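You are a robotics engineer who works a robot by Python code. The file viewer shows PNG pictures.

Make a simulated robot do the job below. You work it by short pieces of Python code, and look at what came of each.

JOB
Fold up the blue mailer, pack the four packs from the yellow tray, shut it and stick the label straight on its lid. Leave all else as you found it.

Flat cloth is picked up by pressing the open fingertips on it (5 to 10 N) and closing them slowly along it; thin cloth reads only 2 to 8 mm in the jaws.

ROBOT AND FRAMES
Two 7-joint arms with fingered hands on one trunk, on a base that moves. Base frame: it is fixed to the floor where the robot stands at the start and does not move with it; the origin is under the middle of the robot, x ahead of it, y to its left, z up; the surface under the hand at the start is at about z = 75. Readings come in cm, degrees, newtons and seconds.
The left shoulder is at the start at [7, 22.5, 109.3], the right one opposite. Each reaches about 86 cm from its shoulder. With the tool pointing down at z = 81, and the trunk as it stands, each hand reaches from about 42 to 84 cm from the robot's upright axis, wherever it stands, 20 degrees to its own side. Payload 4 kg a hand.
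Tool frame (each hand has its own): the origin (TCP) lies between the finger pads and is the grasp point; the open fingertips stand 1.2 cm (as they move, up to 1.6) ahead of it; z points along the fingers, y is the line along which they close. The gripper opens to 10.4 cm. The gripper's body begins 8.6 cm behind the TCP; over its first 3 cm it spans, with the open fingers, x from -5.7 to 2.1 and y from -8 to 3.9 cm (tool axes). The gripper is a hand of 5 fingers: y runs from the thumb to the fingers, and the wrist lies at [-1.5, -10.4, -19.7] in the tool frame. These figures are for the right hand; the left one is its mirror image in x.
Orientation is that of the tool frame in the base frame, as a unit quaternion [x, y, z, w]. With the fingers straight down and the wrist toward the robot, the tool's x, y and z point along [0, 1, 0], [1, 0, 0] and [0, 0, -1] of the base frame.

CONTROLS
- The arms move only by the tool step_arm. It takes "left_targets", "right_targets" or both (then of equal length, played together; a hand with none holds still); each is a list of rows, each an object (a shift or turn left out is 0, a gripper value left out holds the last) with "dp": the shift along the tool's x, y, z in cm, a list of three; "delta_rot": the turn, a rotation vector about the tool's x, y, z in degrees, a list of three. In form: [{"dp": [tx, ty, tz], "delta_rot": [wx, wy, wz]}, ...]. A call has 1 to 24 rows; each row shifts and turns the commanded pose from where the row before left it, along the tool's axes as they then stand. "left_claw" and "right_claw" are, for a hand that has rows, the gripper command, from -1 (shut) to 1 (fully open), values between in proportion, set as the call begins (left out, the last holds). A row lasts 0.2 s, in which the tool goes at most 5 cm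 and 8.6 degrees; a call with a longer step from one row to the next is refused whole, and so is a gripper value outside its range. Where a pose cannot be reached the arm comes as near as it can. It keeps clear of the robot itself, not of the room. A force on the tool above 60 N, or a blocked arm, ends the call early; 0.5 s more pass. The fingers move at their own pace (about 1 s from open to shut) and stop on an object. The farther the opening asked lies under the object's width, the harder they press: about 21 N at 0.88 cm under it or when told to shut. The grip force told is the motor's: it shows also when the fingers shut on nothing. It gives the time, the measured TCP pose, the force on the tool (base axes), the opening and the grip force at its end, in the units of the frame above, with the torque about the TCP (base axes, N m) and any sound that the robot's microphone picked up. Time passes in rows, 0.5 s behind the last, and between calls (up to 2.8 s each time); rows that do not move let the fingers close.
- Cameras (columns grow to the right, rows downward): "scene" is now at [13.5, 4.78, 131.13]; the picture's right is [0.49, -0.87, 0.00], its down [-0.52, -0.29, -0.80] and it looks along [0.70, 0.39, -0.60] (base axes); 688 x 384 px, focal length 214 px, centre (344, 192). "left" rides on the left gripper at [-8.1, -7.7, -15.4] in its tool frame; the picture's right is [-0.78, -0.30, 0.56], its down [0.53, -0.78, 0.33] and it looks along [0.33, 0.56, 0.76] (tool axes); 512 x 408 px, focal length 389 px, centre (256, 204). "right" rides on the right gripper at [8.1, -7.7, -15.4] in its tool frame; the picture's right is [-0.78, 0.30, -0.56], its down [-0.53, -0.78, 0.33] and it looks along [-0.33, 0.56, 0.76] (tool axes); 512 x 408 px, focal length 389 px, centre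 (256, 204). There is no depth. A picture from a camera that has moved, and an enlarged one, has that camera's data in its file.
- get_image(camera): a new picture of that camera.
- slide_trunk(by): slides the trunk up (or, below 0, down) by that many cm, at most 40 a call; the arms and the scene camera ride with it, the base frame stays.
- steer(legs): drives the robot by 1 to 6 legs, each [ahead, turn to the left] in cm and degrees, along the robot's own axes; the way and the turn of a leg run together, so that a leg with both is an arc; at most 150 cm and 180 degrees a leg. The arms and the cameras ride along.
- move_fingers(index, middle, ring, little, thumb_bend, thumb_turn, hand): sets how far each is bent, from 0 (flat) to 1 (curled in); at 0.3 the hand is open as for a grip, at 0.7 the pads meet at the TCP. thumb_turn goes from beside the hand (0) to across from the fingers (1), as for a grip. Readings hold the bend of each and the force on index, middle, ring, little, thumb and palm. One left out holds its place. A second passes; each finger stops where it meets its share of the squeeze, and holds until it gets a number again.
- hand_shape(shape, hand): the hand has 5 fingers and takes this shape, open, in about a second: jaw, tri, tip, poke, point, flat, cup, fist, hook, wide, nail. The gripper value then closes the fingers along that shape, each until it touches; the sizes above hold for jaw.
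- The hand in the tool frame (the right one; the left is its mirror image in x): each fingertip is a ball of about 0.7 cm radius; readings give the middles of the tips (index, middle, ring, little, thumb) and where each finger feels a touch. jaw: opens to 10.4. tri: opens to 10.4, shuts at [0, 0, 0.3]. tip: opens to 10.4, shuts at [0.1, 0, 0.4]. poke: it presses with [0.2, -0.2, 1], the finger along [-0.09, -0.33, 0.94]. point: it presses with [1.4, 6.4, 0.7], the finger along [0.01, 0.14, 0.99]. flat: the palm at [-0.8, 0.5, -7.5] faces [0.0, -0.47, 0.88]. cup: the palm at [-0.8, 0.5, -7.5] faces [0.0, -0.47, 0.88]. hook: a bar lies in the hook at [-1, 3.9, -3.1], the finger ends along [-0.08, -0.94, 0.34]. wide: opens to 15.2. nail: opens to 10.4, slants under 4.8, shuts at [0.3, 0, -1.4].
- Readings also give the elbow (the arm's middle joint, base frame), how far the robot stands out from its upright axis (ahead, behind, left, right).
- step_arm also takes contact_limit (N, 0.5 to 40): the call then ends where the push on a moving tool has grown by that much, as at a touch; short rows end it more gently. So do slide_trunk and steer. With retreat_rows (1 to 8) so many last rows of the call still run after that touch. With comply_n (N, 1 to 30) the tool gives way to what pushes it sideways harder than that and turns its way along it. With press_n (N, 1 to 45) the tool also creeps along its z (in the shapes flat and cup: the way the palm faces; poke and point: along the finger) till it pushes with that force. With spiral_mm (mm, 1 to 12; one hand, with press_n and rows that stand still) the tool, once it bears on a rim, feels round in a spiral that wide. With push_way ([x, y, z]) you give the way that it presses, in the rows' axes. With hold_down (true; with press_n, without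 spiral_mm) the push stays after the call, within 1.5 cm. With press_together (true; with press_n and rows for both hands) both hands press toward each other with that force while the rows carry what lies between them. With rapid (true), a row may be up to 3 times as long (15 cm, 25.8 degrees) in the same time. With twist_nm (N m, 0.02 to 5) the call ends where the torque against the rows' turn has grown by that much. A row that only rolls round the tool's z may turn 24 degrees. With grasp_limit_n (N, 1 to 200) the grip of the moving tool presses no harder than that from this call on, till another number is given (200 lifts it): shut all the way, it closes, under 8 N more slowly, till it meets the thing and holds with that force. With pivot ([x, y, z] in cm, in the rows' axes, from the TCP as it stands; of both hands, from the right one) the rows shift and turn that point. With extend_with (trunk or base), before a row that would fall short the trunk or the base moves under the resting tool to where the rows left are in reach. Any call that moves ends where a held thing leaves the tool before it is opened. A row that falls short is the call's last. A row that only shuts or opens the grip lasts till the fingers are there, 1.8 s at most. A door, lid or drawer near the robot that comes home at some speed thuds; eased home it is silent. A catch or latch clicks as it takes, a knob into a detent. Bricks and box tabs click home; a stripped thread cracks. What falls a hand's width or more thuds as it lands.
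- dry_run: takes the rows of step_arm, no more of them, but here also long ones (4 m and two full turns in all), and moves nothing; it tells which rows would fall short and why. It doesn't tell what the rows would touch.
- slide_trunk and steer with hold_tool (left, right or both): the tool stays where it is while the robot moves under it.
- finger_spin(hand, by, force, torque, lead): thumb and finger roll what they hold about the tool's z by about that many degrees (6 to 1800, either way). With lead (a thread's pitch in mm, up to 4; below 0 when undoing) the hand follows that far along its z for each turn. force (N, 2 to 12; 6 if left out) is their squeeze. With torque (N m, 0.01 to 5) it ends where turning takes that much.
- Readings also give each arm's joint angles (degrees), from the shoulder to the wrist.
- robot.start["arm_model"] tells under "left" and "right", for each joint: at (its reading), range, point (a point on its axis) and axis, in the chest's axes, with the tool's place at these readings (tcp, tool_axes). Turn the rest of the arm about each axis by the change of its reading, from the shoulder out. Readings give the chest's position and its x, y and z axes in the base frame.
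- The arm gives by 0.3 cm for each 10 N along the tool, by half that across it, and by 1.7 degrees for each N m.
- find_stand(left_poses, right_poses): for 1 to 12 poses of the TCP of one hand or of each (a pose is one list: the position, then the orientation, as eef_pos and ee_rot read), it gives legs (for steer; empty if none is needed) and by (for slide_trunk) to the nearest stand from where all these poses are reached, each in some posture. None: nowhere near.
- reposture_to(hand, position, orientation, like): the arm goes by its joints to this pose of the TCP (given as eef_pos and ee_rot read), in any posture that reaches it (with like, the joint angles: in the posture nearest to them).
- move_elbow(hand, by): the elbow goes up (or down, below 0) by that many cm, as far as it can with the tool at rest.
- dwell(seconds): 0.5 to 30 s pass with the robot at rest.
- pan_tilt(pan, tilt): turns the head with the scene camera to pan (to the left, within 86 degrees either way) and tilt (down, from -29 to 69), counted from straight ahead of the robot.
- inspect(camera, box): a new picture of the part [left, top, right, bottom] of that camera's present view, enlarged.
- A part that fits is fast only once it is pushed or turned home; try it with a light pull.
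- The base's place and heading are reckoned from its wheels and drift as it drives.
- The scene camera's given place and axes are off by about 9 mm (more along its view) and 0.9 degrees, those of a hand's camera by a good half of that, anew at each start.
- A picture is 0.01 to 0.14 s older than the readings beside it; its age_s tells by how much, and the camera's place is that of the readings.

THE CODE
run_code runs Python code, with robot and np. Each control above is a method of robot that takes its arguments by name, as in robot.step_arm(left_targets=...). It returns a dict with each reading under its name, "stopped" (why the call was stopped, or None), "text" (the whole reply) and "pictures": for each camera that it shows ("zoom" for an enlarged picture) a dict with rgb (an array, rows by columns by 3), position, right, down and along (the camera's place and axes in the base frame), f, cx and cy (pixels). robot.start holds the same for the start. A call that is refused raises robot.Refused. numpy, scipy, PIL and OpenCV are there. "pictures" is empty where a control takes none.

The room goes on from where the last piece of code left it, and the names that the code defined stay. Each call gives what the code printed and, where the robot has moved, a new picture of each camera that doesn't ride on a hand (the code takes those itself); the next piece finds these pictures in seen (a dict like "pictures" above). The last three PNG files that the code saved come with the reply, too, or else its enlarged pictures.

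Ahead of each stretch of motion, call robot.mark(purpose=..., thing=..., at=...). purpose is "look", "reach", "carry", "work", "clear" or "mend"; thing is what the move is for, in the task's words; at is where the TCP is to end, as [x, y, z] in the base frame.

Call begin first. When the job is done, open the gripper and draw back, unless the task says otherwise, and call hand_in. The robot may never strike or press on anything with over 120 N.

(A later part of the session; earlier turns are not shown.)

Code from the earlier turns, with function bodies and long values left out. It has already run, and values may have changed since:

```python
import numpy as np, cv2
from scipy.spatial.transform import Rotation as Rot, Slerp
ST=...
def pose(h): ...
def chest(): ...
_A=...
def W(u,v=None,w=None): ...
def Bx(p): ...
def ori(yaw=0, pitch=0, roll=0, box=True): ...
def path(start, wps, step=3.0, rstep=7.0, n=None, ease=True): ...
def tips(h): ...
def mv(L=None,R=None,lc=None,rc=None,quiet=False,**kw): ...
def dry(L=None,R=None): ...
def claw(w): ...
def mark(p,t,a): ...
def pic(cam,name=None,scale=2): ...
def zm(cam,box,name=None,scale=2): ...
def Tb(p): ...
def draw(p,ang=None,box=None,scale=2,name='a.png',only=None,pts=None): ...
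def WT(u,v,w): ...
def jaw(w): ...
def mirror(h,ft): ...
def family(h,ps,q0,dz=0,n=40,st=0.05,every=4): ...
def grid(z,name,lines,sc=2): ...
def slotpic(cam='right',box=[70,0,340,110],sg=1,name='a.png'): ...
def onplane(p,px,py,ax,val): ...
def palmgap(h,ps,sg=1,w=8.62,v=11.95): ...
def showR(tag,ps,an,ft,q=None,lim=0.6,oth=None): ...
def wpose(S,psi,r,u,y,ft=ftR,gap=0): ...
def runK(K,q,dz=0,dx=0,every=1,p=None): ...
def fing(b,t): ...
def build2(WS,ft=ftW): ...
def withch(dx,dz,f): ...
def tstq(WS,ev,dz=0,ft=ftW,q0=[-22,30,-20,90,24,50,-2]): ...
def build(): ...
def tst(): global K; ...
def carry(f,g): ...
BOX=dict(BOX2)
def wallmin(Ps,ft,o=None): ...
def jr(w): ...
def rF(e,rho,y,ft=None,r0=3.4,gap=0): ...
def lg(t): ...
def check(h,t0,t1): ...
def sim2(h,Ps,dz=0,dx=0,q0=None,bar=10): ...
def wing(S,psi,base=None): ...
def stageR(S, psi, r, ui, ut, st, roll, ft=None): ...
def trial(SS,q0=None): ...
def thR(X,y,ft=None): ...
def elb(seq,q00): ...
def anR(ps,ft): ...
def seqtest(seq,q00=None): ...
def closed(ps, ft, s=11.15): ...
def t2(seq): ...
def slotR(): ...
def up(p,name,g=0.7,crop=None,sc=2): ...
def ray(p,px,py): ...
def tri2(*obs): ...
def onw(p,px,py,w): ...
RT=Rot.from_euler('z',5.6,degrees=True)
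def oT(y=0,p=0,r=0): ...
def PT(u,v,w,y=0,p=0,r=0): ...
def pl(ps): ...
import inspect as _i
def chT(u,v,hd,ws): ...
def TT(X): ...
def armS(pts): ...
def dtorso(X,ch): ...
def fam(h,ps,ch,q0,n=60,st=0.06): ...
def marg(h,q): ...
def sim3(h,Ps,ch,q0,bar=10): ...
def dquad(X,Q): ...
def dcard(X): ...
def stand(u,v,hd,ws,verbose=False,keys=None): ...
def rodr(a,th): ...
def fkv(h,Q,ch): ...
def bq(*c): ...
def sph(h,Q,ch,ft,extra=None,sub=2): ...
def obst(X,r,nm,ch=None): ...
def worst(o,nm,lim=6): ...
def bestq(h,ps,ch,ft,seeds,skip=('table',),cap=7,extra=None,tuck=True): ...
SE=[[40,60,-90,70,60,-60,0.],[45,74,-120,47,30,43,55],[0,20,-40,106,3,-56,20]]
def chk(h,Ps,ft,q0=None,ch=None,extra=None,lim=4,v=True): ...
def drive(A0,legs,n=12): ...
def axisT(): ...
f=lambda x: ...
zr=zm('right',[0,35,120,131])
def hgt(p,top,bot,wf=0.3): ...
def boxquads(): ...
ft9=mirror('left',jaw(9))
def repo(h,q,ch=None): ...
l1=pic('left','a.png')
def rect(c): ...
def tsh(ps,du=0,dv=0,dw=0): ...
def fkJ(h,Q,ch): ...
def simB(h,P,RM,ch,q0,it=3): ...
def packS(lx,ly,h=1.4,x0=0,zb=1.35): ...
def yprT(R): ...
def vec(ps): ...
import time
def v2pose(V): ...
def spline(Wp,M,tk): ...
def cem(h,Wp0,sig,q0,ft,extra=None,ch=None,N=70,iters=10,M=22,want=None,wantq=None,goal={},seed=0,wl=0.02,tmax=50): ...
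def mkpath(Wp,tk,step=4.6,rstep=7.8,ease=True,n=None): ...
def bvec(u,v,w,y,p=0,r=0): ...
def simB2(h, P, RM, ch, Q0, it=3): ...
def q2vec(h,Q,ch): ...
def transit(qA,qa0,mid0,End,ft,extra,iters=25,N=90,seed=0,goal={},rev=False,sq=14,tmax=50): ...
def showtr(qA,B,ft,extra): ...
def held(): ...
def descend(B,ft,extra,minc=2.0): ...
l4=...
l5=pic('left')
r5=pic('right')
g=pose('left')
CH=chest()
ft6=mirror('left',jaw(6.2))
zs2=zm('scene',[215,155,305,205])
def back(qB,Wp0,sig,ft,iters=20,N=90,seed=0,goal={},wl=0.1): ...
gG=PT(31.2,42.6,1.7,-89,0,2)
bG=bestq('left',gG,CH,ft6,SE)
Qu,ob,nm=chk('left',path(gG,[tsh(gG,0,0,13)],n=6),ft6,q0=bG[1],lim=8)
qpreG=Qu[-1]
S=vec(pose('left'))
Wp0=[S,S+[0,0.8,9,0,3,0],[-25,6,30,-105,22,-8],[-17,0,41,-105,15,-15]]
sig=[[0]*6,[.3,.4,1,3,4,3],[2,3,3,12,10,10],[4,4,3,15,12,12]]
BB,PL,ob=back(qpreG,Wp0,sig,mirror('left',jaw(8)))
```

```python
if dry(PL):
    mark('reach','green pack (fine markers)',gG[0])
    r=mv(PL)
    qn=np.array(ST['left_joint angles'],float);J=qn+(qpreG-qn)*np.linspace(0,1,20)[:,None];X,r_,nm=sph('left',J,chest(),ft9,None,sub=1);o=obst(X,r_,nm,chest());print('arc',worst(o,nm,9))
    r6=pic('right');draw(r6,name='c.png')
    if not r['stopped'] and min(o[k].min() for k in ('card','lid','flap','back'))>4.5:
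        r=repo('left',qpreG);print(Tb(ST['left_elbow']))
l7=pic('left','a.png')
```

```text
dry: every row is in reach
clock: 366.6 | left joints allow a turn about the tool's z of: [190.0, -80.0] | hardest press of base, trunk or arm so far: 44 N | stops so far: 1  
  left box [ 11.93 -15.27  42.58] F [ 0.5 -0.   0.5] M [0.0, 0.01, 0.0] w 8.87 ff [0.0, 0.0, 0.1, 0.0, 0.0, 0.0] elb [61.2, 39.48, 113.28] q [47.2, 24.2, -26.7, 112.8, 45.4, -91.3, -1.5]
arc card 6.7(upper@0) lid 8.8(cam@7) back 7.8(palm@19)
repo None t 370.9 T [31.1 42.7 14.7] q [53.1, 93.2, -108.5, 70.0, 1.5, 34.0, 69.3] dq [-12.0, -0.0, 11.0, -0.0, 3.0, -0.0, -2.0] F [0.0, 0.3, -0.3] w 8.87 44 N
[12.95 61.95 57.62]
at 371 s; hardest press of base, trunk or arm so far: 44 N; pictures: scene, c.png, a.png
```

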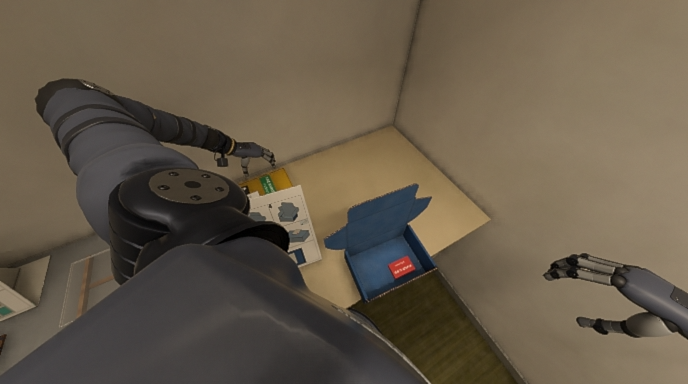

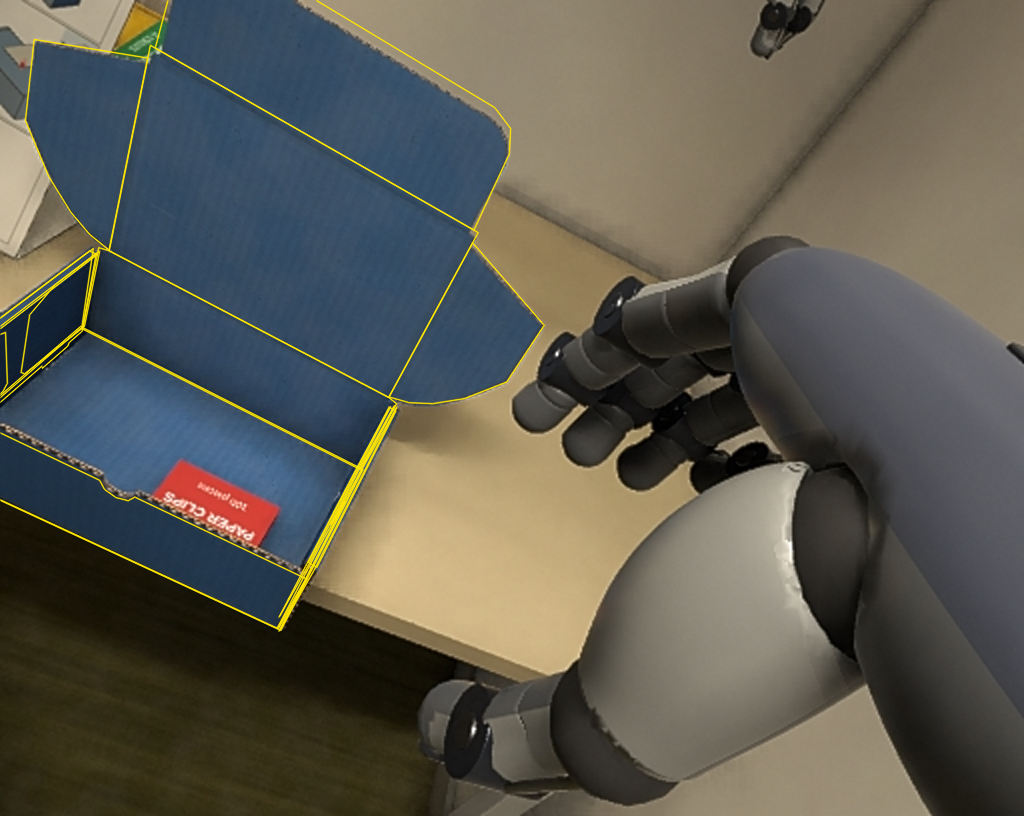

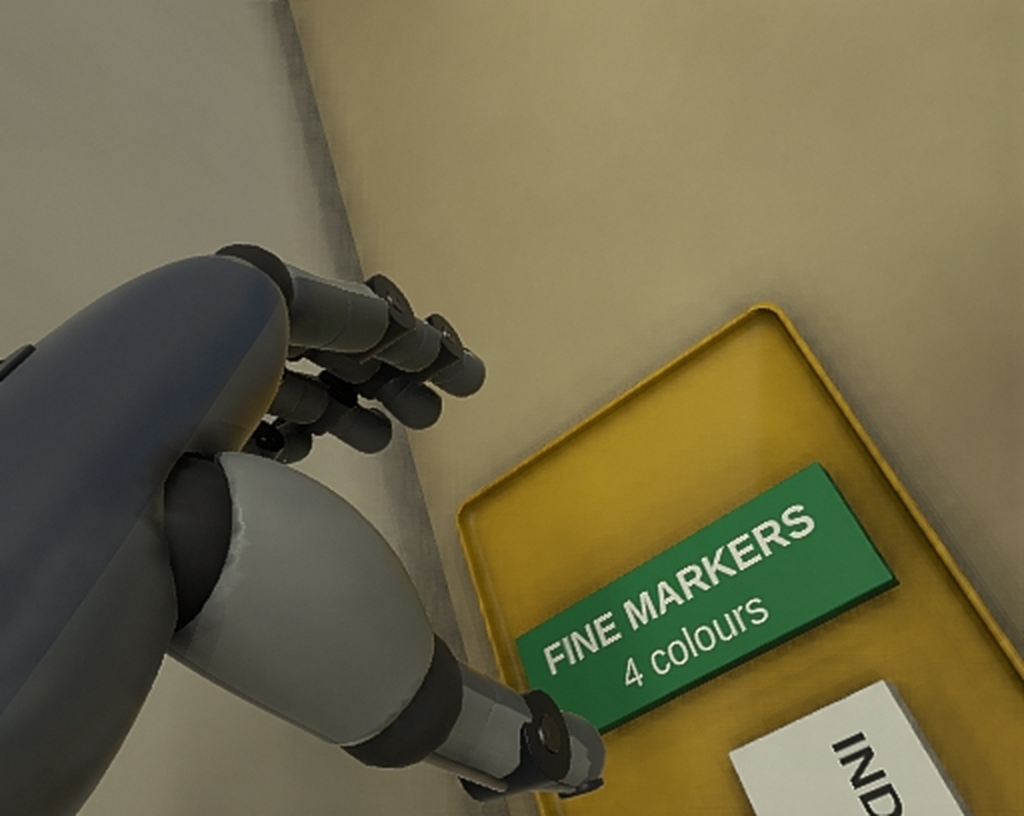

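```python
for w in (1.55,1.75):
    print('green',[onw(l7,*x,w)[:2].round(2).tolist() for x in [(516,639),(817,461),(895,578),(605,727)]],'white',[onw(l7,*x,w)[:2].round(2).tolist() for x in [(728,752),(884,679),(960,815),(756,815)]])
print('gFR',Tb(tri2((l7,516,639),(l1,545,496))[0]).round(2),'wFR',Tb(tri2((l7,728,752),(zs2,648,554))[0]).round(2),'gNL',Tb(tri2((l7,895,578),(l4,461,808),(zr,115,463))[0]).round(2))
print('rim front',[onw(l7,*x,1.3)[:2].round(1).tolist() for x in [(775,310),(900,490),(1020,670)]],'back',[onw(l7,*x,1.3)[:2].round(1).tolist() for x in [(461,512),(500,665),(540,810)]])
print('red in box',[Bx(WT(*onw(r6,*x,1.85)))[:2].round(1).tolist() for x in [(180,460),(279,508),(260,545)]])
zl=zm('left',[340,250,512,388]);up(zl,'a.png',g=0.7);up(l4,'b.png',g=0.6)
```

```text
green [[39.25, 40.12], [24.9, 39.78], [24.73, 44.55], [36.62, 44.84]] white [[32.45, 47.29], [26.64, 47.15], [26.66, 51.18], [32.42, 49.32]]
green [[39.13, 40.19], [24.88, 39.86], [24.71, 44.6], [36.51, 44.88]] white [[32.38, 47.31], [26.61, 47.17], [26.63, 51.17], [32.34, 49.33]]
gFR [39.34 40.16  1.69] wFR [32.05 47.47  2.56] gNL [24.85 44.6   1.71]
rim front [[23.2, 33.3], [23.1, 42.0], [23.1, 48.3]] back [[40.3, 33.2], [40.5, 40.7], [40.6, 46.5]]
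red in box [[-0.4, -0.5], [-0.4, -8.3], [-3.9, -8.5]]
at 371 s; hardest press of base, trunk or arm so far: 44 N; pictures: a.png, b.png
```

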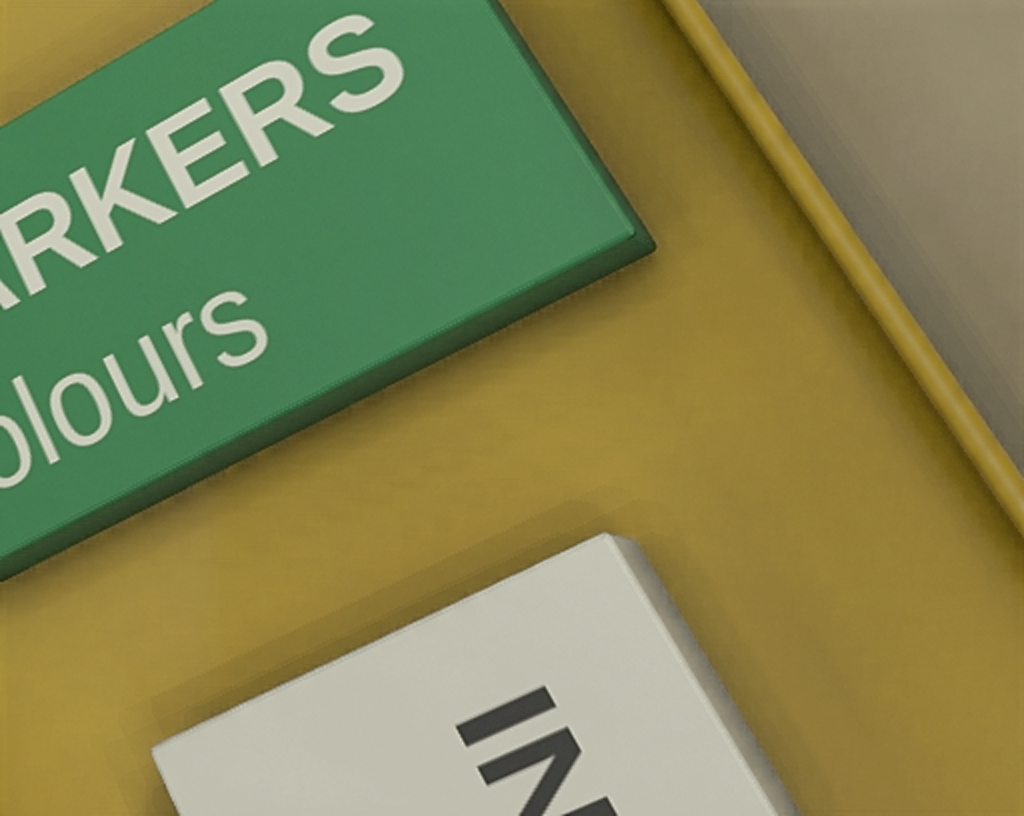

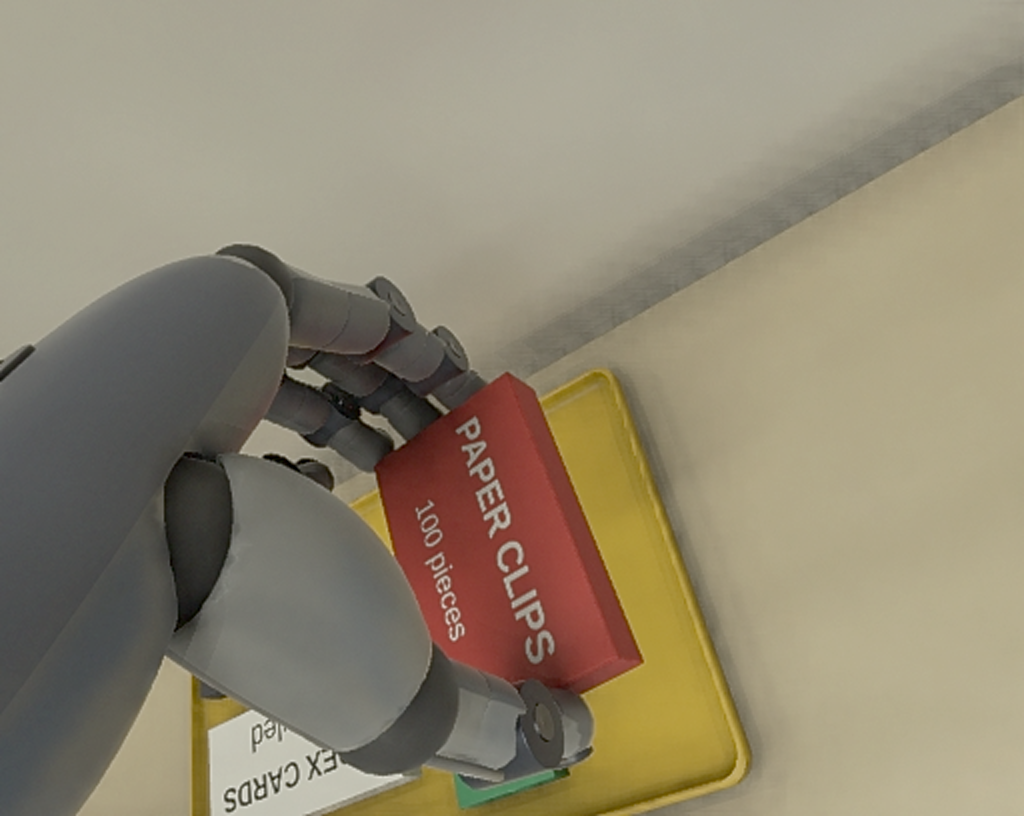

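```python
gG=PT(31.0,42.37,1.7,-88.6,0,2);ft57=mirror('left',jaw(5.7))
PL=path(pose('left'),[tsh(gG,0,0,6),tsh(gG,0,0,1.7)],n=6)
Q,ob,nm=chk('left',PL+[gG],ft57,lim=9)
if ob['card'].min()>3.5 and dry(PL):
    r=mv(PL,lc=claw(5.7));l8=pic('left')
    tp=TT(tips('left'));print(Tb(ST['left_eef_pos']),tp.round(2))
    draw(l8,name='a.png',only=['F'],pts=[WT(t[0],t[1],1.7) for t in tp[[0,1,2,4]]]+[WT(24.85,39.85,1.7),WT(24.72,44.58,1.7),WT(26.62,47.17,1.7),WT(32.4,47.3,1.7)])
```

```text
left err 0.0 marg 33 q [35.0, 69.0, -113.0, 42.0, 36.0, 43.0, 48.0] E [13.0, 54.0, 46.0] | card 8.8(fore@6) table 0.3(index@6) back 7.9(palm@0)
dry: every row is in reach
clock: 373.2 | left joints allow a turn about the tool's z of: [20.0, -30.0] | hardest press of base, trunk or arm so far: 44 N | stops so far: 1  
  left box [49.04 30.79  3.35] F [-0.  -0.7 -0.3] M [0.02, 0.02, 0.0] w 5.67 ff [0.0, 0.0, 0.0, 0.1, 0.1, 0.1] elb [69.1, 63.38, 123.09] q [36.3, 72.8, -110.7, 46.8, 31.6, 40.8, 49.8]
[31.04 42.18  3.35] [[30.51 38.59  2.95]
 [32.27 38.64  3.03]
 [33.82 38.67  3.45]
 [35.29 38.47  4.72]
 [30.93 45.83  3.06]]
at 373 s; hardest press of base, trunk or arm so far: 44 N; pictures: scene, a.png
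```

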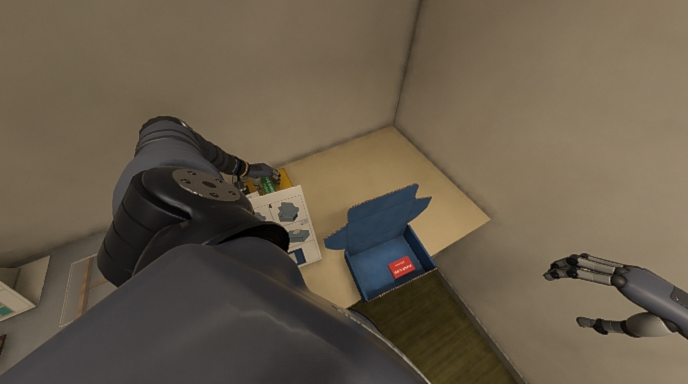

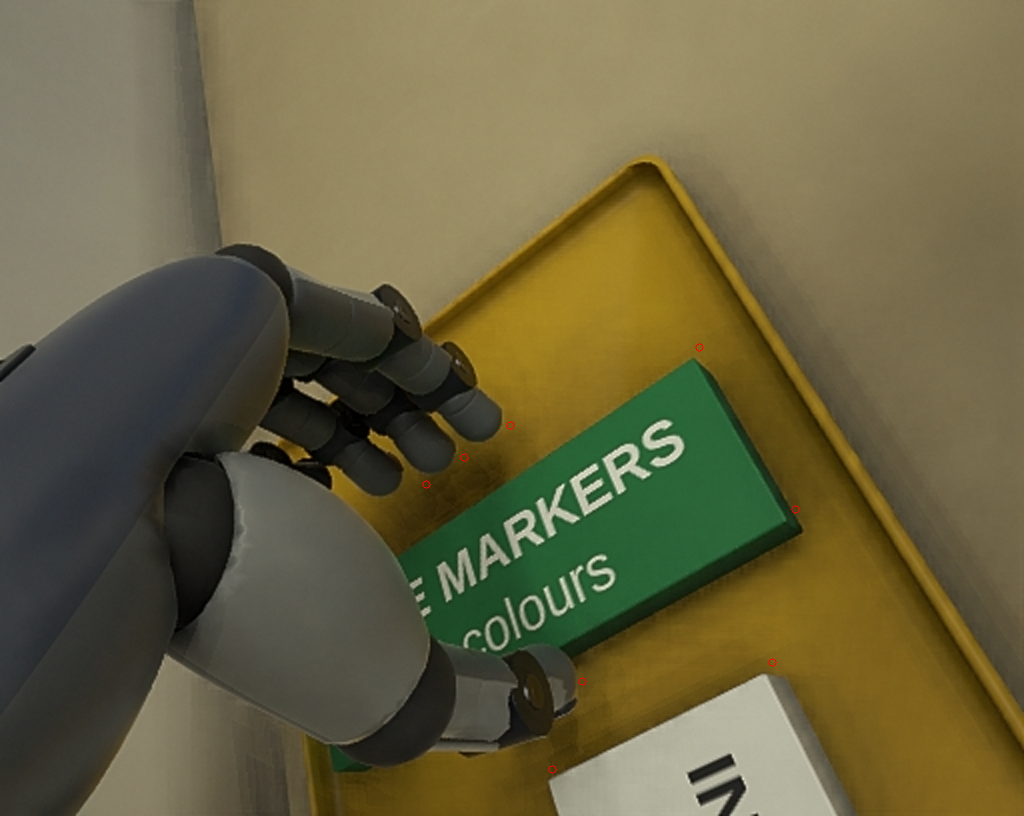

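```python
gp=np.array([onw(l8,*x,1.7)[:2] for x in [(694,357),(787,521),(575,640),(405,553)]]);wp=np.array([onw(l8,*x,1.7)[:2] for x in [(766,673),(549,777)]]);print(gp.round(2),wp.round(2))
vl=np.interp(31,gp[[1,2],0],gp[[1,2],1]);vw=np.interp(31,wp[:,0],wp[:,1]);vr=np.interp(31,gp[[0,3],0],gp[[0,3],1]);print(vl,vw,vr)
vt=min((vl+vw)/2-3.63,(vl+vr)/2+0.1);g=PT(31.0,vt,1.2,-88.6,0,2)
r=mv(path(pose('left'),[(g[0]+[0,0,1.3],g[1]),g],n=4,ease=False),contact_limit=2.5)
print(Tb(ST['left_eef_pos']),TT(tips('left')).round(2))
p=pose('left');w0=Tb(p[0])[2]
if w0<1.95:
    g=(p[0]+[0,0,0.03],p[1])
    r=mv([g,g,g],lc=claw(3.3),grasp_limit_n=11)
    print(Tb(ST['left_eef_pos']),TT(tips('left')).round(2))
l9=pic('left','a.png')
```

```text
[[25.08 39.98]
 [25.01 44.72]
 [30.77 44.88]
 [35.16 40.27]] [[26.85 47.31]
 [32.55 47.42]]
44.87701535644204 47.388930162236186 40.15136090522722
clock: 374.8 | left_touch: [[-0.98, 3.85, 1.2], -, -, -, -] | left joints allow a turn about the tool's z of: [20.0, -30.0] | hardest press of base, trunk or arm so far: 44 N | stops so far: 1 | stopped in row 4 (left hand): the force on the tool changed by as much as was asked; the commanded pose now lies on the row's line, as far along as the tool got | STOP: stopped in row 4 (left hand): the force on the tool changed by as much as was asked; the commanded pose now lies on the row's line, as far along as the tool got
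  left box [49.08 31.22  1.74] F [-0.5  0.3  0.6] M [-0.06, 0.05, -0.02] w 5.71 ff [0.7, 0.0, 0.1, 0.0, 0.1, 0.0] elb [68.73, 62.71, 121.16] q [32.7, 69.1, -109.8, 41.0, 33.9, 43.3, 49.3]
[31.11 42.61  1.74] [[30.58 39.01  1.34]
 [32.35 39.06  1.42]
 [33.89 39.09  1.84]
 [35.37 38.89  3.11]
 [30.98 46.32  1.41]]
clock: 376.0 | left_mean force: [-0.52, -0.28, 0.34] | left_touch: [[-0.65, 2.55, 0.56], [1.03, 2.4, 0.39], [2.79, 2.27, -0.04], -, [-0.02, -2.32, 0.35]] | right_mean force: [0.11, 0.19, 0.2] | left joints allow a turn about the tool's z of: [20.0, -30.0] | hardest press of base, trunk or arm so far: 44 N | stops so far: 1  
  left box [49.09 31.21  1.77] F [ 0.7 -0.  -0.2] M [-0.09, 0.03, 0.01] w 4.27 ff [6.4, 2.8, 1.8, 0.0, 9.8, 0.0] elb [68.73, 62.69, 121.33] q [32.7, 69.2, -109.7, 41.2, 33.9, 43.3, 49.2]
[31.12 42.6   1.77] [[30.64 39.64  1.44]
 [32.31 39.76  1.43]
 [34.02 39.72  1.91]
 [35.43 39.92  3.14]
 [30.98 45.37  1.41]]
at 376 s; hardest press of base, trunk or arm so far: 44 N; pictures: scene, a.png
```

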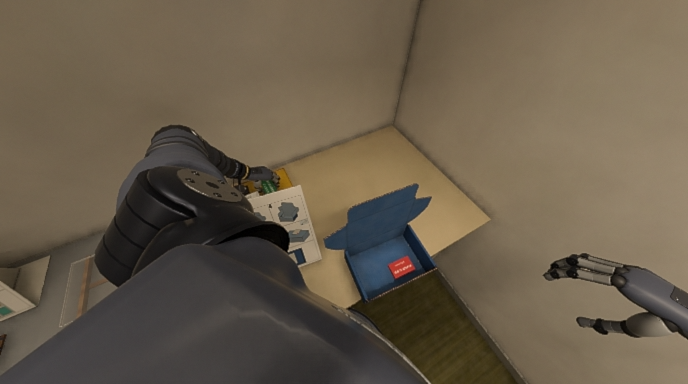

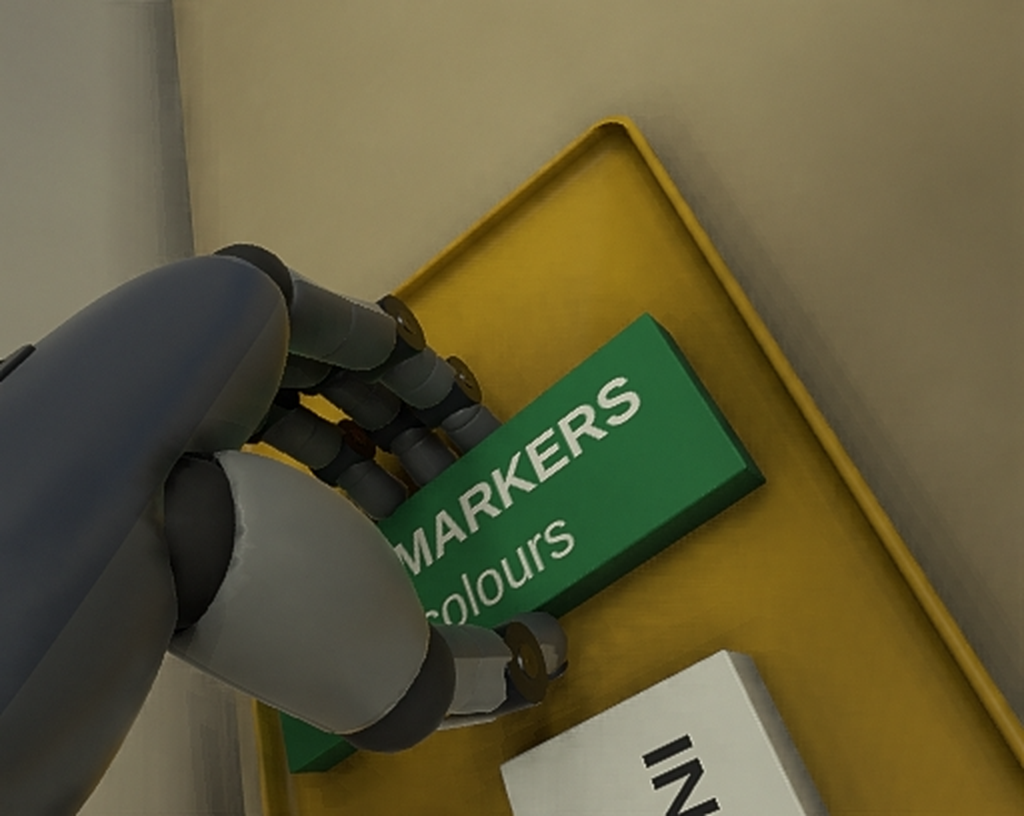

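```python
gp=np.array([onw(l9,*x,1.7)[:2] for x in [(647,313),(746,465),(290,757),(385,520)]]);print(gp.round(2))
d=gp[2]-gp[1];yg=np.degrees(np.arctan2(d[1],d[0]));Lg=np.linalg.norm(d);cg=(gp[1]+gp[2])/2+(gp[0]-gp[1])/2;print(Lg,yg,cg)
def inhand(c,yaw,w=1.1):
    p,R=pose('left');return R.inv().apply(np.array(WT(c[0],c[1],w))-p),R.inv()*RT*Rot.from_euler('z',yaw,degrees=True)
def placeP(ih,u,v,w,yaw):
    Rb=Rot.from_euler('z',BOX['yaw']+yaw,degrees=True);R=Rb*ih[1].inv();return (np.array(W(u,v,w))-R.apply(ih[0]),R)
def packS2(ih,L,Wd,H):
    P=np.array([[x,y,0] for x in np.linspace(-L/2+.7,L/2-.7,max(2,int(L/2.5)+1)) for y in np.linspace(-Wd/2+.7,Wd/2-.7,max(2,int(Wd/2.5)+1))]);return ih[1].apply(P)+ih[0],np.full(len(P),0.75)
ihG=inhand(cg,yg);pkG=packS2(ihG,14.35,4.7,1.2);pG=placeP(ihG,0.25,5.9,1.1,0);EG=vec(pG);print(EG,Bx(pG[0]))
_obst=obst
def obst(X,r,nm,ch=None):
    o=_obst(X,r,nm,ch);m=nm=='pack'
    if m.any():
        w=TT(X[:,m].reshape(-1,3))[:,2].reshape(len(X),-1);add=np.interp(w,[11,20],[2.3,0])
        for k in ('lid','flap'): o[k][:,m]+=add
    return o
src=_i.getsource(transit).replace("c+=0.02*np.maximum(np.hypot","c+=0.03*np.maximum(27-np.minimum(qa-lo,hi-qa).min(1),0)**2\n        c+=0.02*np.maximum(np.hypot").replace("c+=0.04*(","c+=0.1*(").replace("End+[0,0,7,0,0,0]","End+[0,0,8.5,0,0,0]");exec(src)
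ftg=mirror('left',jaw(4.4))
Lift=path(pose('left'),[tsh(pose('left'),0,0,4),tsh(pose('left'),-1,-4,13)],n=5);Ql,ob,nm=chk('left',Lift,ftg,extra=pkG,lim=7)
B=transit(Ql[-1],np.array([47,24,-27,113,45,-88,-1.5]),[-25,14,25,-100,15,0],EG,ftg,pkG,goal={'lid':3.3,'flap':2.8,'F':1.0,'B':0.6},sq=8,iters=30);Q,ob,nm=showtr(Ql[-1],B,ftg,pkG)
```

```text
[[25.27 39.7 ]
 [24.91 44.31]
 [39.13 45.12]
 [34.32 40.47]]
14.246448126049465 3.2515073748541083 [32.2  42.41]
[-20.67  21.71   1.77 -96.45   0.01   1.95] [-0.82  6.15  1.77]
left err 0.0 marg 36 q [56.0, 92.0, -107.0, 74.0, -7.0, 29.0, 79.0] E [13.0, 62.0, 57.0] | table 1.9(pack@0) back 5.0(pack@0)
cost 16.3 qa [45.0, 19.0, -33.0, 117.0, 37.0, -87.0, 6.0] | card 5.4(cam@4) lid 4.6(cam@11) flap 8.2(pack@13) back 6.0(pack@0)
[[30, 39, 15, -88, 0, 2], [26, 20, 16, -94, 12, 12], [18, 6, 20, -97, 20, 17], [9, -3, 26, -97, 24, 18], [-1, -7, 32, -98, 23, 15], [-10, -6, 37, -104, 19, 12], [-17, -2, 43, -114, 16, 9], [-22, 3, 35, -113, 19, 8], [-25, 8, 27, -113, 20, 7], [-25, 14, 20, -110, 18, 5], [-22, 20, 14, -100, 5, 3], [-21, 22, 8, -96, 0, 2], [-21, 22, 2, -96, 0, 2]]
13 rows
left err 0.0 marg 13 q [-13.0, 28.0, -43.0, 109.0, -7.0, -47.0, 25.0] E [-6.0, 60.0, 29.0] | card 4.8(upper@2) lid 2.9(fore@3) flap 2.8(fore@12) F 1.2(pack@12) B 0.7(pack@12) L 0.9(thumb@12) table 0.3(pack@12) body 4.6(cam@8)
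at 376 s; hardest press of base, trunk or arm so far: 44 N; pictures: none, as the robot has not moved
```

```python
pG=placeP(ihG,0.2,5.3,1.2,0);EG=vec(pG)
src2=src.replace("g1={'card':6,'lid':6,'flap':6","g1={'card':7.5,'lid':7.5,'flap':7.5");exec(src2)
Lift=path(pose('left'),[tsh(pose('left'),0,0,4),tsh(pose('left'),-0.5,-5,15)],n=5);Ql,ob,nm=chk('left',Lift,ftg,extra=pkG,lim=7)
B=transit(Ql[-1],B[1][:7],B[1][7:],EG,ftg,pkG,goal={'lid':3.3,'flap':2.8,'F':1.0,'B':0.6},sq=5,iters=25);Q,ob,nm=showtr(Ql[-1],B,ftg,pkG)
def arcok(qB,ft,extra,lim=4.5):
    qn=np.array(ST['left_joint angles'],float);J=qn+(qB-qn)*np.linspace(0,1,20)[:,None];X,r_,nm=sph('left',J,chest(),ft,extra,sub=1);o=obst(X,r_,nm,chest());print('arc',worst(o,nm,9))
    return min(o[k].min() for k in ('card','lid','flap'))>lim and o['back'].min()>3.5
mark('carry','green pack (fine markers)',pG[0])
r=mv(Lift);l10=pic('left','a.png')
if held() and not r['stopped'] and arcok(B[1][:7],ftg,pkG):
    r=repo('left',B[1][:7])
l11=pic('left','b.png');r11=pic('right','c.png')
```

```text
left err 0.0 marg 36 q [57.0, 93.0, -104.0, 75.0, -16.0, 30.0, 87.0] E [13.0, 62.0, 58.0] | table 2.1(pack@0) back 5.0(pack@0)
cost 16.6 qa [49.0, 20.0, -33.0, 116.0, 37.0, -88.0, 5.0] | card 7.3(upper@18) lid 7.8(cam@11) back 5.5(pack@0)
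[[31, 38, 17, -88, 0, 2], [27, 18, 20, -95, 15, 13], [20, 4, 25, -97, 25, 20], [12, -4, 30, -96, 28, 22], [2, -8, 35, -96, 26, 19], [-7, -7, 40, -101, 21, 16], [-14, -2, 44, -113, 15, 13], [-22, 2, 35, -112, 22, 10], [-26, 7, 28, -110, 24, 7], [-26, 13, 21, -107, 21, 5], [-22, 19, 15, -99, 6, 3], [-21, 21, 8, -96, 0, 2], [-21, 21, 2, -96, 0, 2]]
14 rows
left err 0.0 marg 13 q [-12.0, 28.0, -44.0, 109.0, -6.0, -47.0, 26.0] E [-6.0, 59.0, 28.0] | card 4.5(upper@2) lid 2.8(fore@3) flap 2.7(fore@13) F 1.2(pack@13) B 0.8(pack@13) L 1.5(thumb@13) table 0.4(pack@13) body 4.7(cam@8)
clock: 378.1 | left_touch: [[-0.59, 2.53, 0.36], [1.11, 2.33, 0.43], [2.74, 2.36, -0.04], -, [0.0, -2.29, 0.36]] | left joints allow a turn about the tool's z of: [320.0, -20.0] | hardest press of base, trunk or arm so far: 44 N | stops so far: 1  
  left box [49.   26.26 16.88] F [-0.2  1.3 -0.8] M [-0.01, 0.01, 0.0] w 4.28 ff [5.5, 2.8, 1.9, 0.0, 10.1, 0.0] elb [68.32, 69.97, 132.88] q [54.9, 93.4, -101.5, 75.3, -15.6, 29.8, 86.6]
arc card 7.3(upper@18) lid 7.7(cam@11) back 5.5(pack@0)
Traceback (most recent call last):
  File "code252", line 11, in <module>
    r=repo('left',B[1][:7])
  File "code233", line 3, in repo
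    r=upd(robot.reposture_to(hand=h,position=[float(x) for x in p],orientation=[float(x) for x in Rq.as_quat()],like=[float(x) for x in q]))
          ~~~~~~~~~~~~~~~~~~^^^^^^^^^^^^^^^^^^^^^^^^^^^^^^^^^^^^^^^^^^^^^^^^^^^^^^^^^^^^^^^^^^^^^^^^^^^^^^^^^^^^^^^^^^^^^^^^^^^^^^^^^^^^^^^
Refused: it found no way there; nothing moved
at 378 s; hardest press of base, trunk or arm so far: 44 N; pictures: scene, a.png
```

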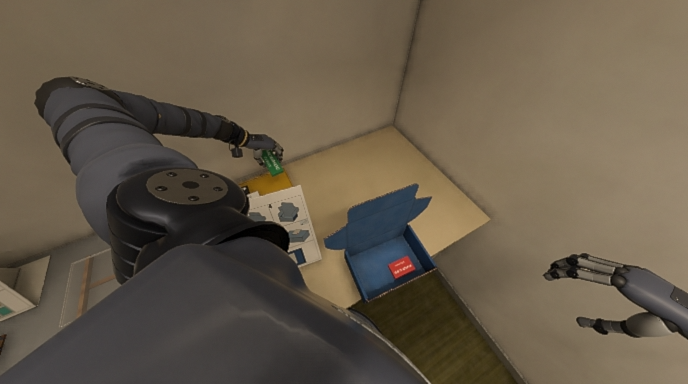

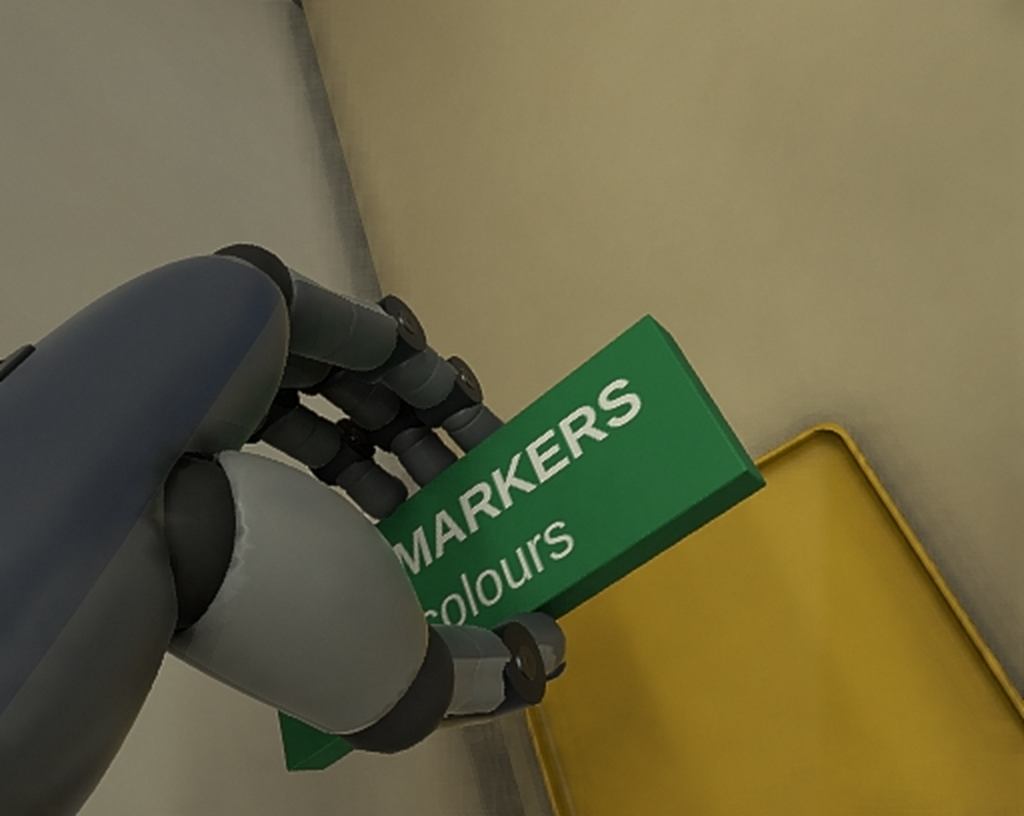

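```python
def devi(Pp):
    a=Pp[:,:1];d=Pp[:,-1:]-a;t=np.clip(((Pp-a)*d).sum(2)/(d*d).sum(2),0,1)[...,None];return np.linalg.norm(Pp-a-t*d,axis=2).max(1)
def full(W1,s1,qa0,mid0,End,ft,extra,iters=30,N=100,seed=0,goal={},sq=8,rise=8.5,tmax=55,q0=None):
    h='left';ch=chest();q0=np.array(ST['left_joint angles'],float) if q0 is None else q0;rng=np.random.default_rng(seed);lo,hi=_A[h]['rng'].T;W1=np.array(W1,float);n1=W1.size
    mu=np.r_[W1.ravel(),qa0,mid0];sg=np.r_[np.array(s1,float).ravel(),np.full(7,sq),2,3,3,10,8,8];best=None;t0=time.time()
    g0={'card':5,'lid':5,'flap':5,'back':4};g1={'card':7,'lid':7,'flap':7,'back':4.5,'body':5};g2={'lid':3.3,'flap':2.9,'body':4.5,'F':1.0,'B':0.6,'L':1.2,'R':1.2,'stand':4,'card':4.8};g2.update(goal);tk=np.array([0,.42,.78,1]);M0_=9;M1=9;M2=12
    d=np.r_[0,np.cumsum(np.linalg.norm(np.diff(W1[:,:3],axis=0),axis=1)+0.15*np.linalg.norm(np.diff(W1[:,3:],axis=0),axis=1))];t1=d/d[-1]
    for it in range(iters):
        x=mu+sg*rng.standard_normal((N,len(mu)));x[0]=mu
        if best is not None: x[1]=best['x']
        Wa=x[:,:n1].reshape(N,-1,6);V0=spline(Wa,M0_,t1);P,R=v2pose(V0);Q0,E0=simB(h,P,R,ch,q0);qA=Q0[:,-1]
        x[:,n1:n1+7]=np.clip(x[:,n1:n1+7],lo+10,hi-10);qa=x[:,n1:n1+7];J=qA[:,None]+(qa-qA)[:,None]*np.linspace(0,1,M1+1)[:,None]
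        Va=q2vec(h,qa,ch);Wp=np.stack([Va,x[:,n1+7:],np.tile(End+[0,0,rise,0,0,0],(N,1)),np.tile(End,(N,1))],1)
        V=spline(Wp,M2,tk);P,R=v2pose(V);Q,E=simB2(h,P,R,ch,qa);c=np.zeros(N)
        for QQ,g in ((Q0,g0),(J,g1),(Q,g2)):
            X,r,nm=sph(h,QQ.reshape(-1,7),ch,ft,extra,sub=4);o=obst(X,r,nm,ch)
            for k,y in g.items(): c+=np.maximum(y-o[k].min(1).reshape(N,-1).min(1),0)**2
        QQ=np.concatenate([Q0,Q],1);m=np.minimum(QQ-lo,hi-QQ).min((1,2));c+=np.maximum(14-m,0)**2*0.1+5*np.maximum(E.max(1)-0.3,0)+5*np.maximum(E0.max(1)-0.3,0)
        VJ=q2vec(h,J.reshape(-1,7),ch).reshape(N,M1+1,6);dv=devi(VJ[...,:3]);c+=0.3*np.maximum(dv-12,0)**2+np.maximum(np.minimum(VJ[:,0,2],VJ[:,-1,2])-VJ[...,2].min(1)-1,0)**2
        Vs=np.concatenate([Wa[:,:1],V0,VJ[:,1:],V],1);dV=np.diff(Vs,axis=1);dV[...,3:]=(dV[...,3:]+180)%360-180
        c+=0.1*(np.linalg.norm(dV[...,:3],axis=2).sum(1)+0.2*np.linalg.norm(dV[...,3:],axis=2).sum(1))+0.03*np.maximum(27-np.minimum(qa-lo,hi-qa).min(1),0)**2+0.02*np.maximum(np.hypot(Vs[...,4],Vs[...,5]).max(1)-32,0)**2
        i=np.argsort(c);k=i[0]
        if best is None or c[k]<best['c']: best=dict(c=c[k],x=x[k].copy(),Wa=Wa[k].copy(),t1=t1,qa=qa[k].copy(),Wp=Wp[k].copy(),tk=tk,Vs=Vs[k].copy(),dv=dv[k])
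        el=x[i[:N//6]];mu=el.mean(0);sg=0.72*sg+0.28*el.std(0)*1.15
        if time.time()-t0>tmax: break
    b=best;print('cost %.1f dev %.0f'%(b['c'],b['dv']),'qa',b['qa'].round(0).tolist());print(b['Vs'][::3].round(0).astype(int).tolist())
    b['P1']=mkpath(b['Wa'],t1);print(len(b['P1']),'rows',end=' ');Q,ob,nm=chk(h,b['P1'],ft,q0=q0,extra=extra,lim=7)
    J=Q[-1]+(b['qa']-Q[-1])*np.linspace(0,1,20)[:,None];X,r,nm=sph(h,J,ch,ft,extra,sub=1);print('arc',worst(obst(X,r,nm,ch),nm,9))
    PL=mkpath(b['Wp'],tk);print(len(PL),'rows',end=' ');chk(h,PL,ft,q0=b['qa'],extra=extra,lim=6)
    return b
S=vec(pose('left'))
FG=full([S,[24,26,25,-92,8,6],[14,12,33,-96,15,10]],[[0]*6,[2,3,3,6,6,6],[4,5,4,10,10,10]],B[1][:7],B[1][7:],EG,ftg,pkG)
```

```text
cost 15.0 dev 6 qa [50.0, 22.0, -24.0, 111.0, 50.0, -86.0, 5.0]
[[31, 38, 17, -88, 0, 2], [26, 32, 24, -87, 15, 12], [21, 26, 29, -85, 16, 14], [16, 19, 33, -80, 12, 14], [9, 7, 36, -87, 16, 12], [-1, 0, 41, -96, 18, 7], [-12, -3, 48, -110, 19, 1], [-23, 4, 35, -110, 20, 0], [-25, 12, 23, -108, 17, 0], [-21, 21, 12, -97, 0, 2], [-21, 21, 2, -96, 0, 2]]
9 rows left err 0.0 marg 20 q [39.0, 95.0, -59.0, 124.0, 34.0, -36.0, 47.0] E [13.0, 62.0, 59.0] | back 6.2(pack@0)
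arc card 7.6(upper@18)
15 rows left err 0.0 marg 12 q [-13.0, 27.0, -42.0, 109.0, -6.0, -47.0, 24.0] E [-7.0, 59.0, 28.0] | card 4.7(upper@3) lid 3.0(fore@5) flap 2.8(fore@14) F 1.2(pack@14) B 0.8(pack@14) L 1.5(thumb@14) table 0.4(pack@14) body 5.5(cam@10)
at 378 s; hardest press of base, trunk or arm so far: 44 N; pictures: none, as the robot has not moved
```

```python
def godown(b,End,ft,extra,goal={},go=True,minc=2.2):
    q0=np.array(ST['left_joint angles'],float);Wp=b['Wp'].copy();v0=vec(pose('left'));v0[3]+=360*round((Wp[0,3]-v0[3])/360);Wp[0]=v0;Wp[-1]=End
    Wp=np.vstack([Wp[0],(Wp[0]+Wp[1])/2+[-2,0,2,0,0,0],Wp[1:]]);g={'lid':3.1,'flap':2.8,'card':4.3,'F':1.0,'B':0.6,'R':1.2,'L':1.2};g.update(goal)
    D=cem('left',Wp,[[0]*6,[2,2,2,7,7,7],[2,2,2,7,7,7],[.2,.4,.5,2,3,2],[0]*6],q0,ft,extra,iters=16,N=80,M=16,goal=g,wl=0.15);print(round(D[0],1),D[1].round(0).astype(int).tolist())
    PL=mkpath(D[1],D[3]);print(len(PL),end=' ');Q,ob,nm=chk('left',PL,ft,extra=extra,lim=6)
    ok=min(ob['lid'].min(),ob['flap'].min(),ob['card'].min())>minc and min(ob[k].min() for k in 'FBLR')>0.5 and dry(PL)
    if ok and go: return mv(PL)
    print('not moved');globals()['PLx']=PL
mark('carry','green pack (fine markers)',pG[0])
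if dry(FG['P1']):
    r=mv(FG['P1'])
    if held() and not r['stopped'] and arcok(FG['qa'],ftg,pkG):
        r=repo('left',FG['qa'])
        if held() and not r['stopped']: r=godown(FG,EG+[0,0,3.5,0,0,0],ftg,pkG)
l11=pic('left');draw(l11,name='b.png');r11=pic('right');draw(r11,name='c.png');zs3=zm('scene',[320,195,450,310],'a.png')
```

```text
dry: every row is in reach
clock: 381.0 | left_touch: [[-0.59, 2.45, 0.46], [1.04, 2.36, 0.39], [2.79, 2.42, 0.0], -, [-0.04, -2.27, 0.34]] | left joints allow a turn about the tool's z of: [10.0, -90.0] | hardest press of base, trunk or arm so far: 44 N | stops so far: 1  
  left box [36.18  6.29 32.28] F [-0.3 -0.2 -0.1] M [0.01, -0.01, -0.01] w 4.27 ff [5.3, 2.5, 1.9, 0.1, 9.7, 0.0] elb [68.41, 70.16, 134.33] q [42.2, 94.6, -62.4, 123.5, 33.7, -34.7, 46.9]
arc card 7.6(upper@18)
repo None t 383.3 T [-12.4  -2.8  47.8] q [73.7, 44.2, -59.8, 111.1, 64.9, -59.1, 22.1] dq [24.0, 22.0, -36.0, -0.0, 15.0, 27.0, 18.0] F [0.0, 0.3, -0.9] w 4.24 44 N
11.8 [[-12, -3, 48, -111, 19, 1], [-19, 3, 41, -97, 0, 10], [-25, 10, 27, -92, 0, 12], [-21, 21, 9, -94, 2, 7], [-21, 21, 5, -96, 0, 2]]
15 left err 0.0 marg 14 q [46.0, 40.0, -114.0, 116.0, -9.0, -60.0, 87.0] E [8.0, 40.0, 39.0] | card 5.6(fore@14) lid 2.5(fore@14) flap 1.3(fore@14) F 1.4(pack@12) B 1.0(pack@14) L 1.5(thumb@14) table 4.0(pack@14) body 4.7(cam@12)
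not moved
at 383 s; hardest press of base, trunk or arm so far: 44 N; pictures: scene, b.png, c.png, a.png
```

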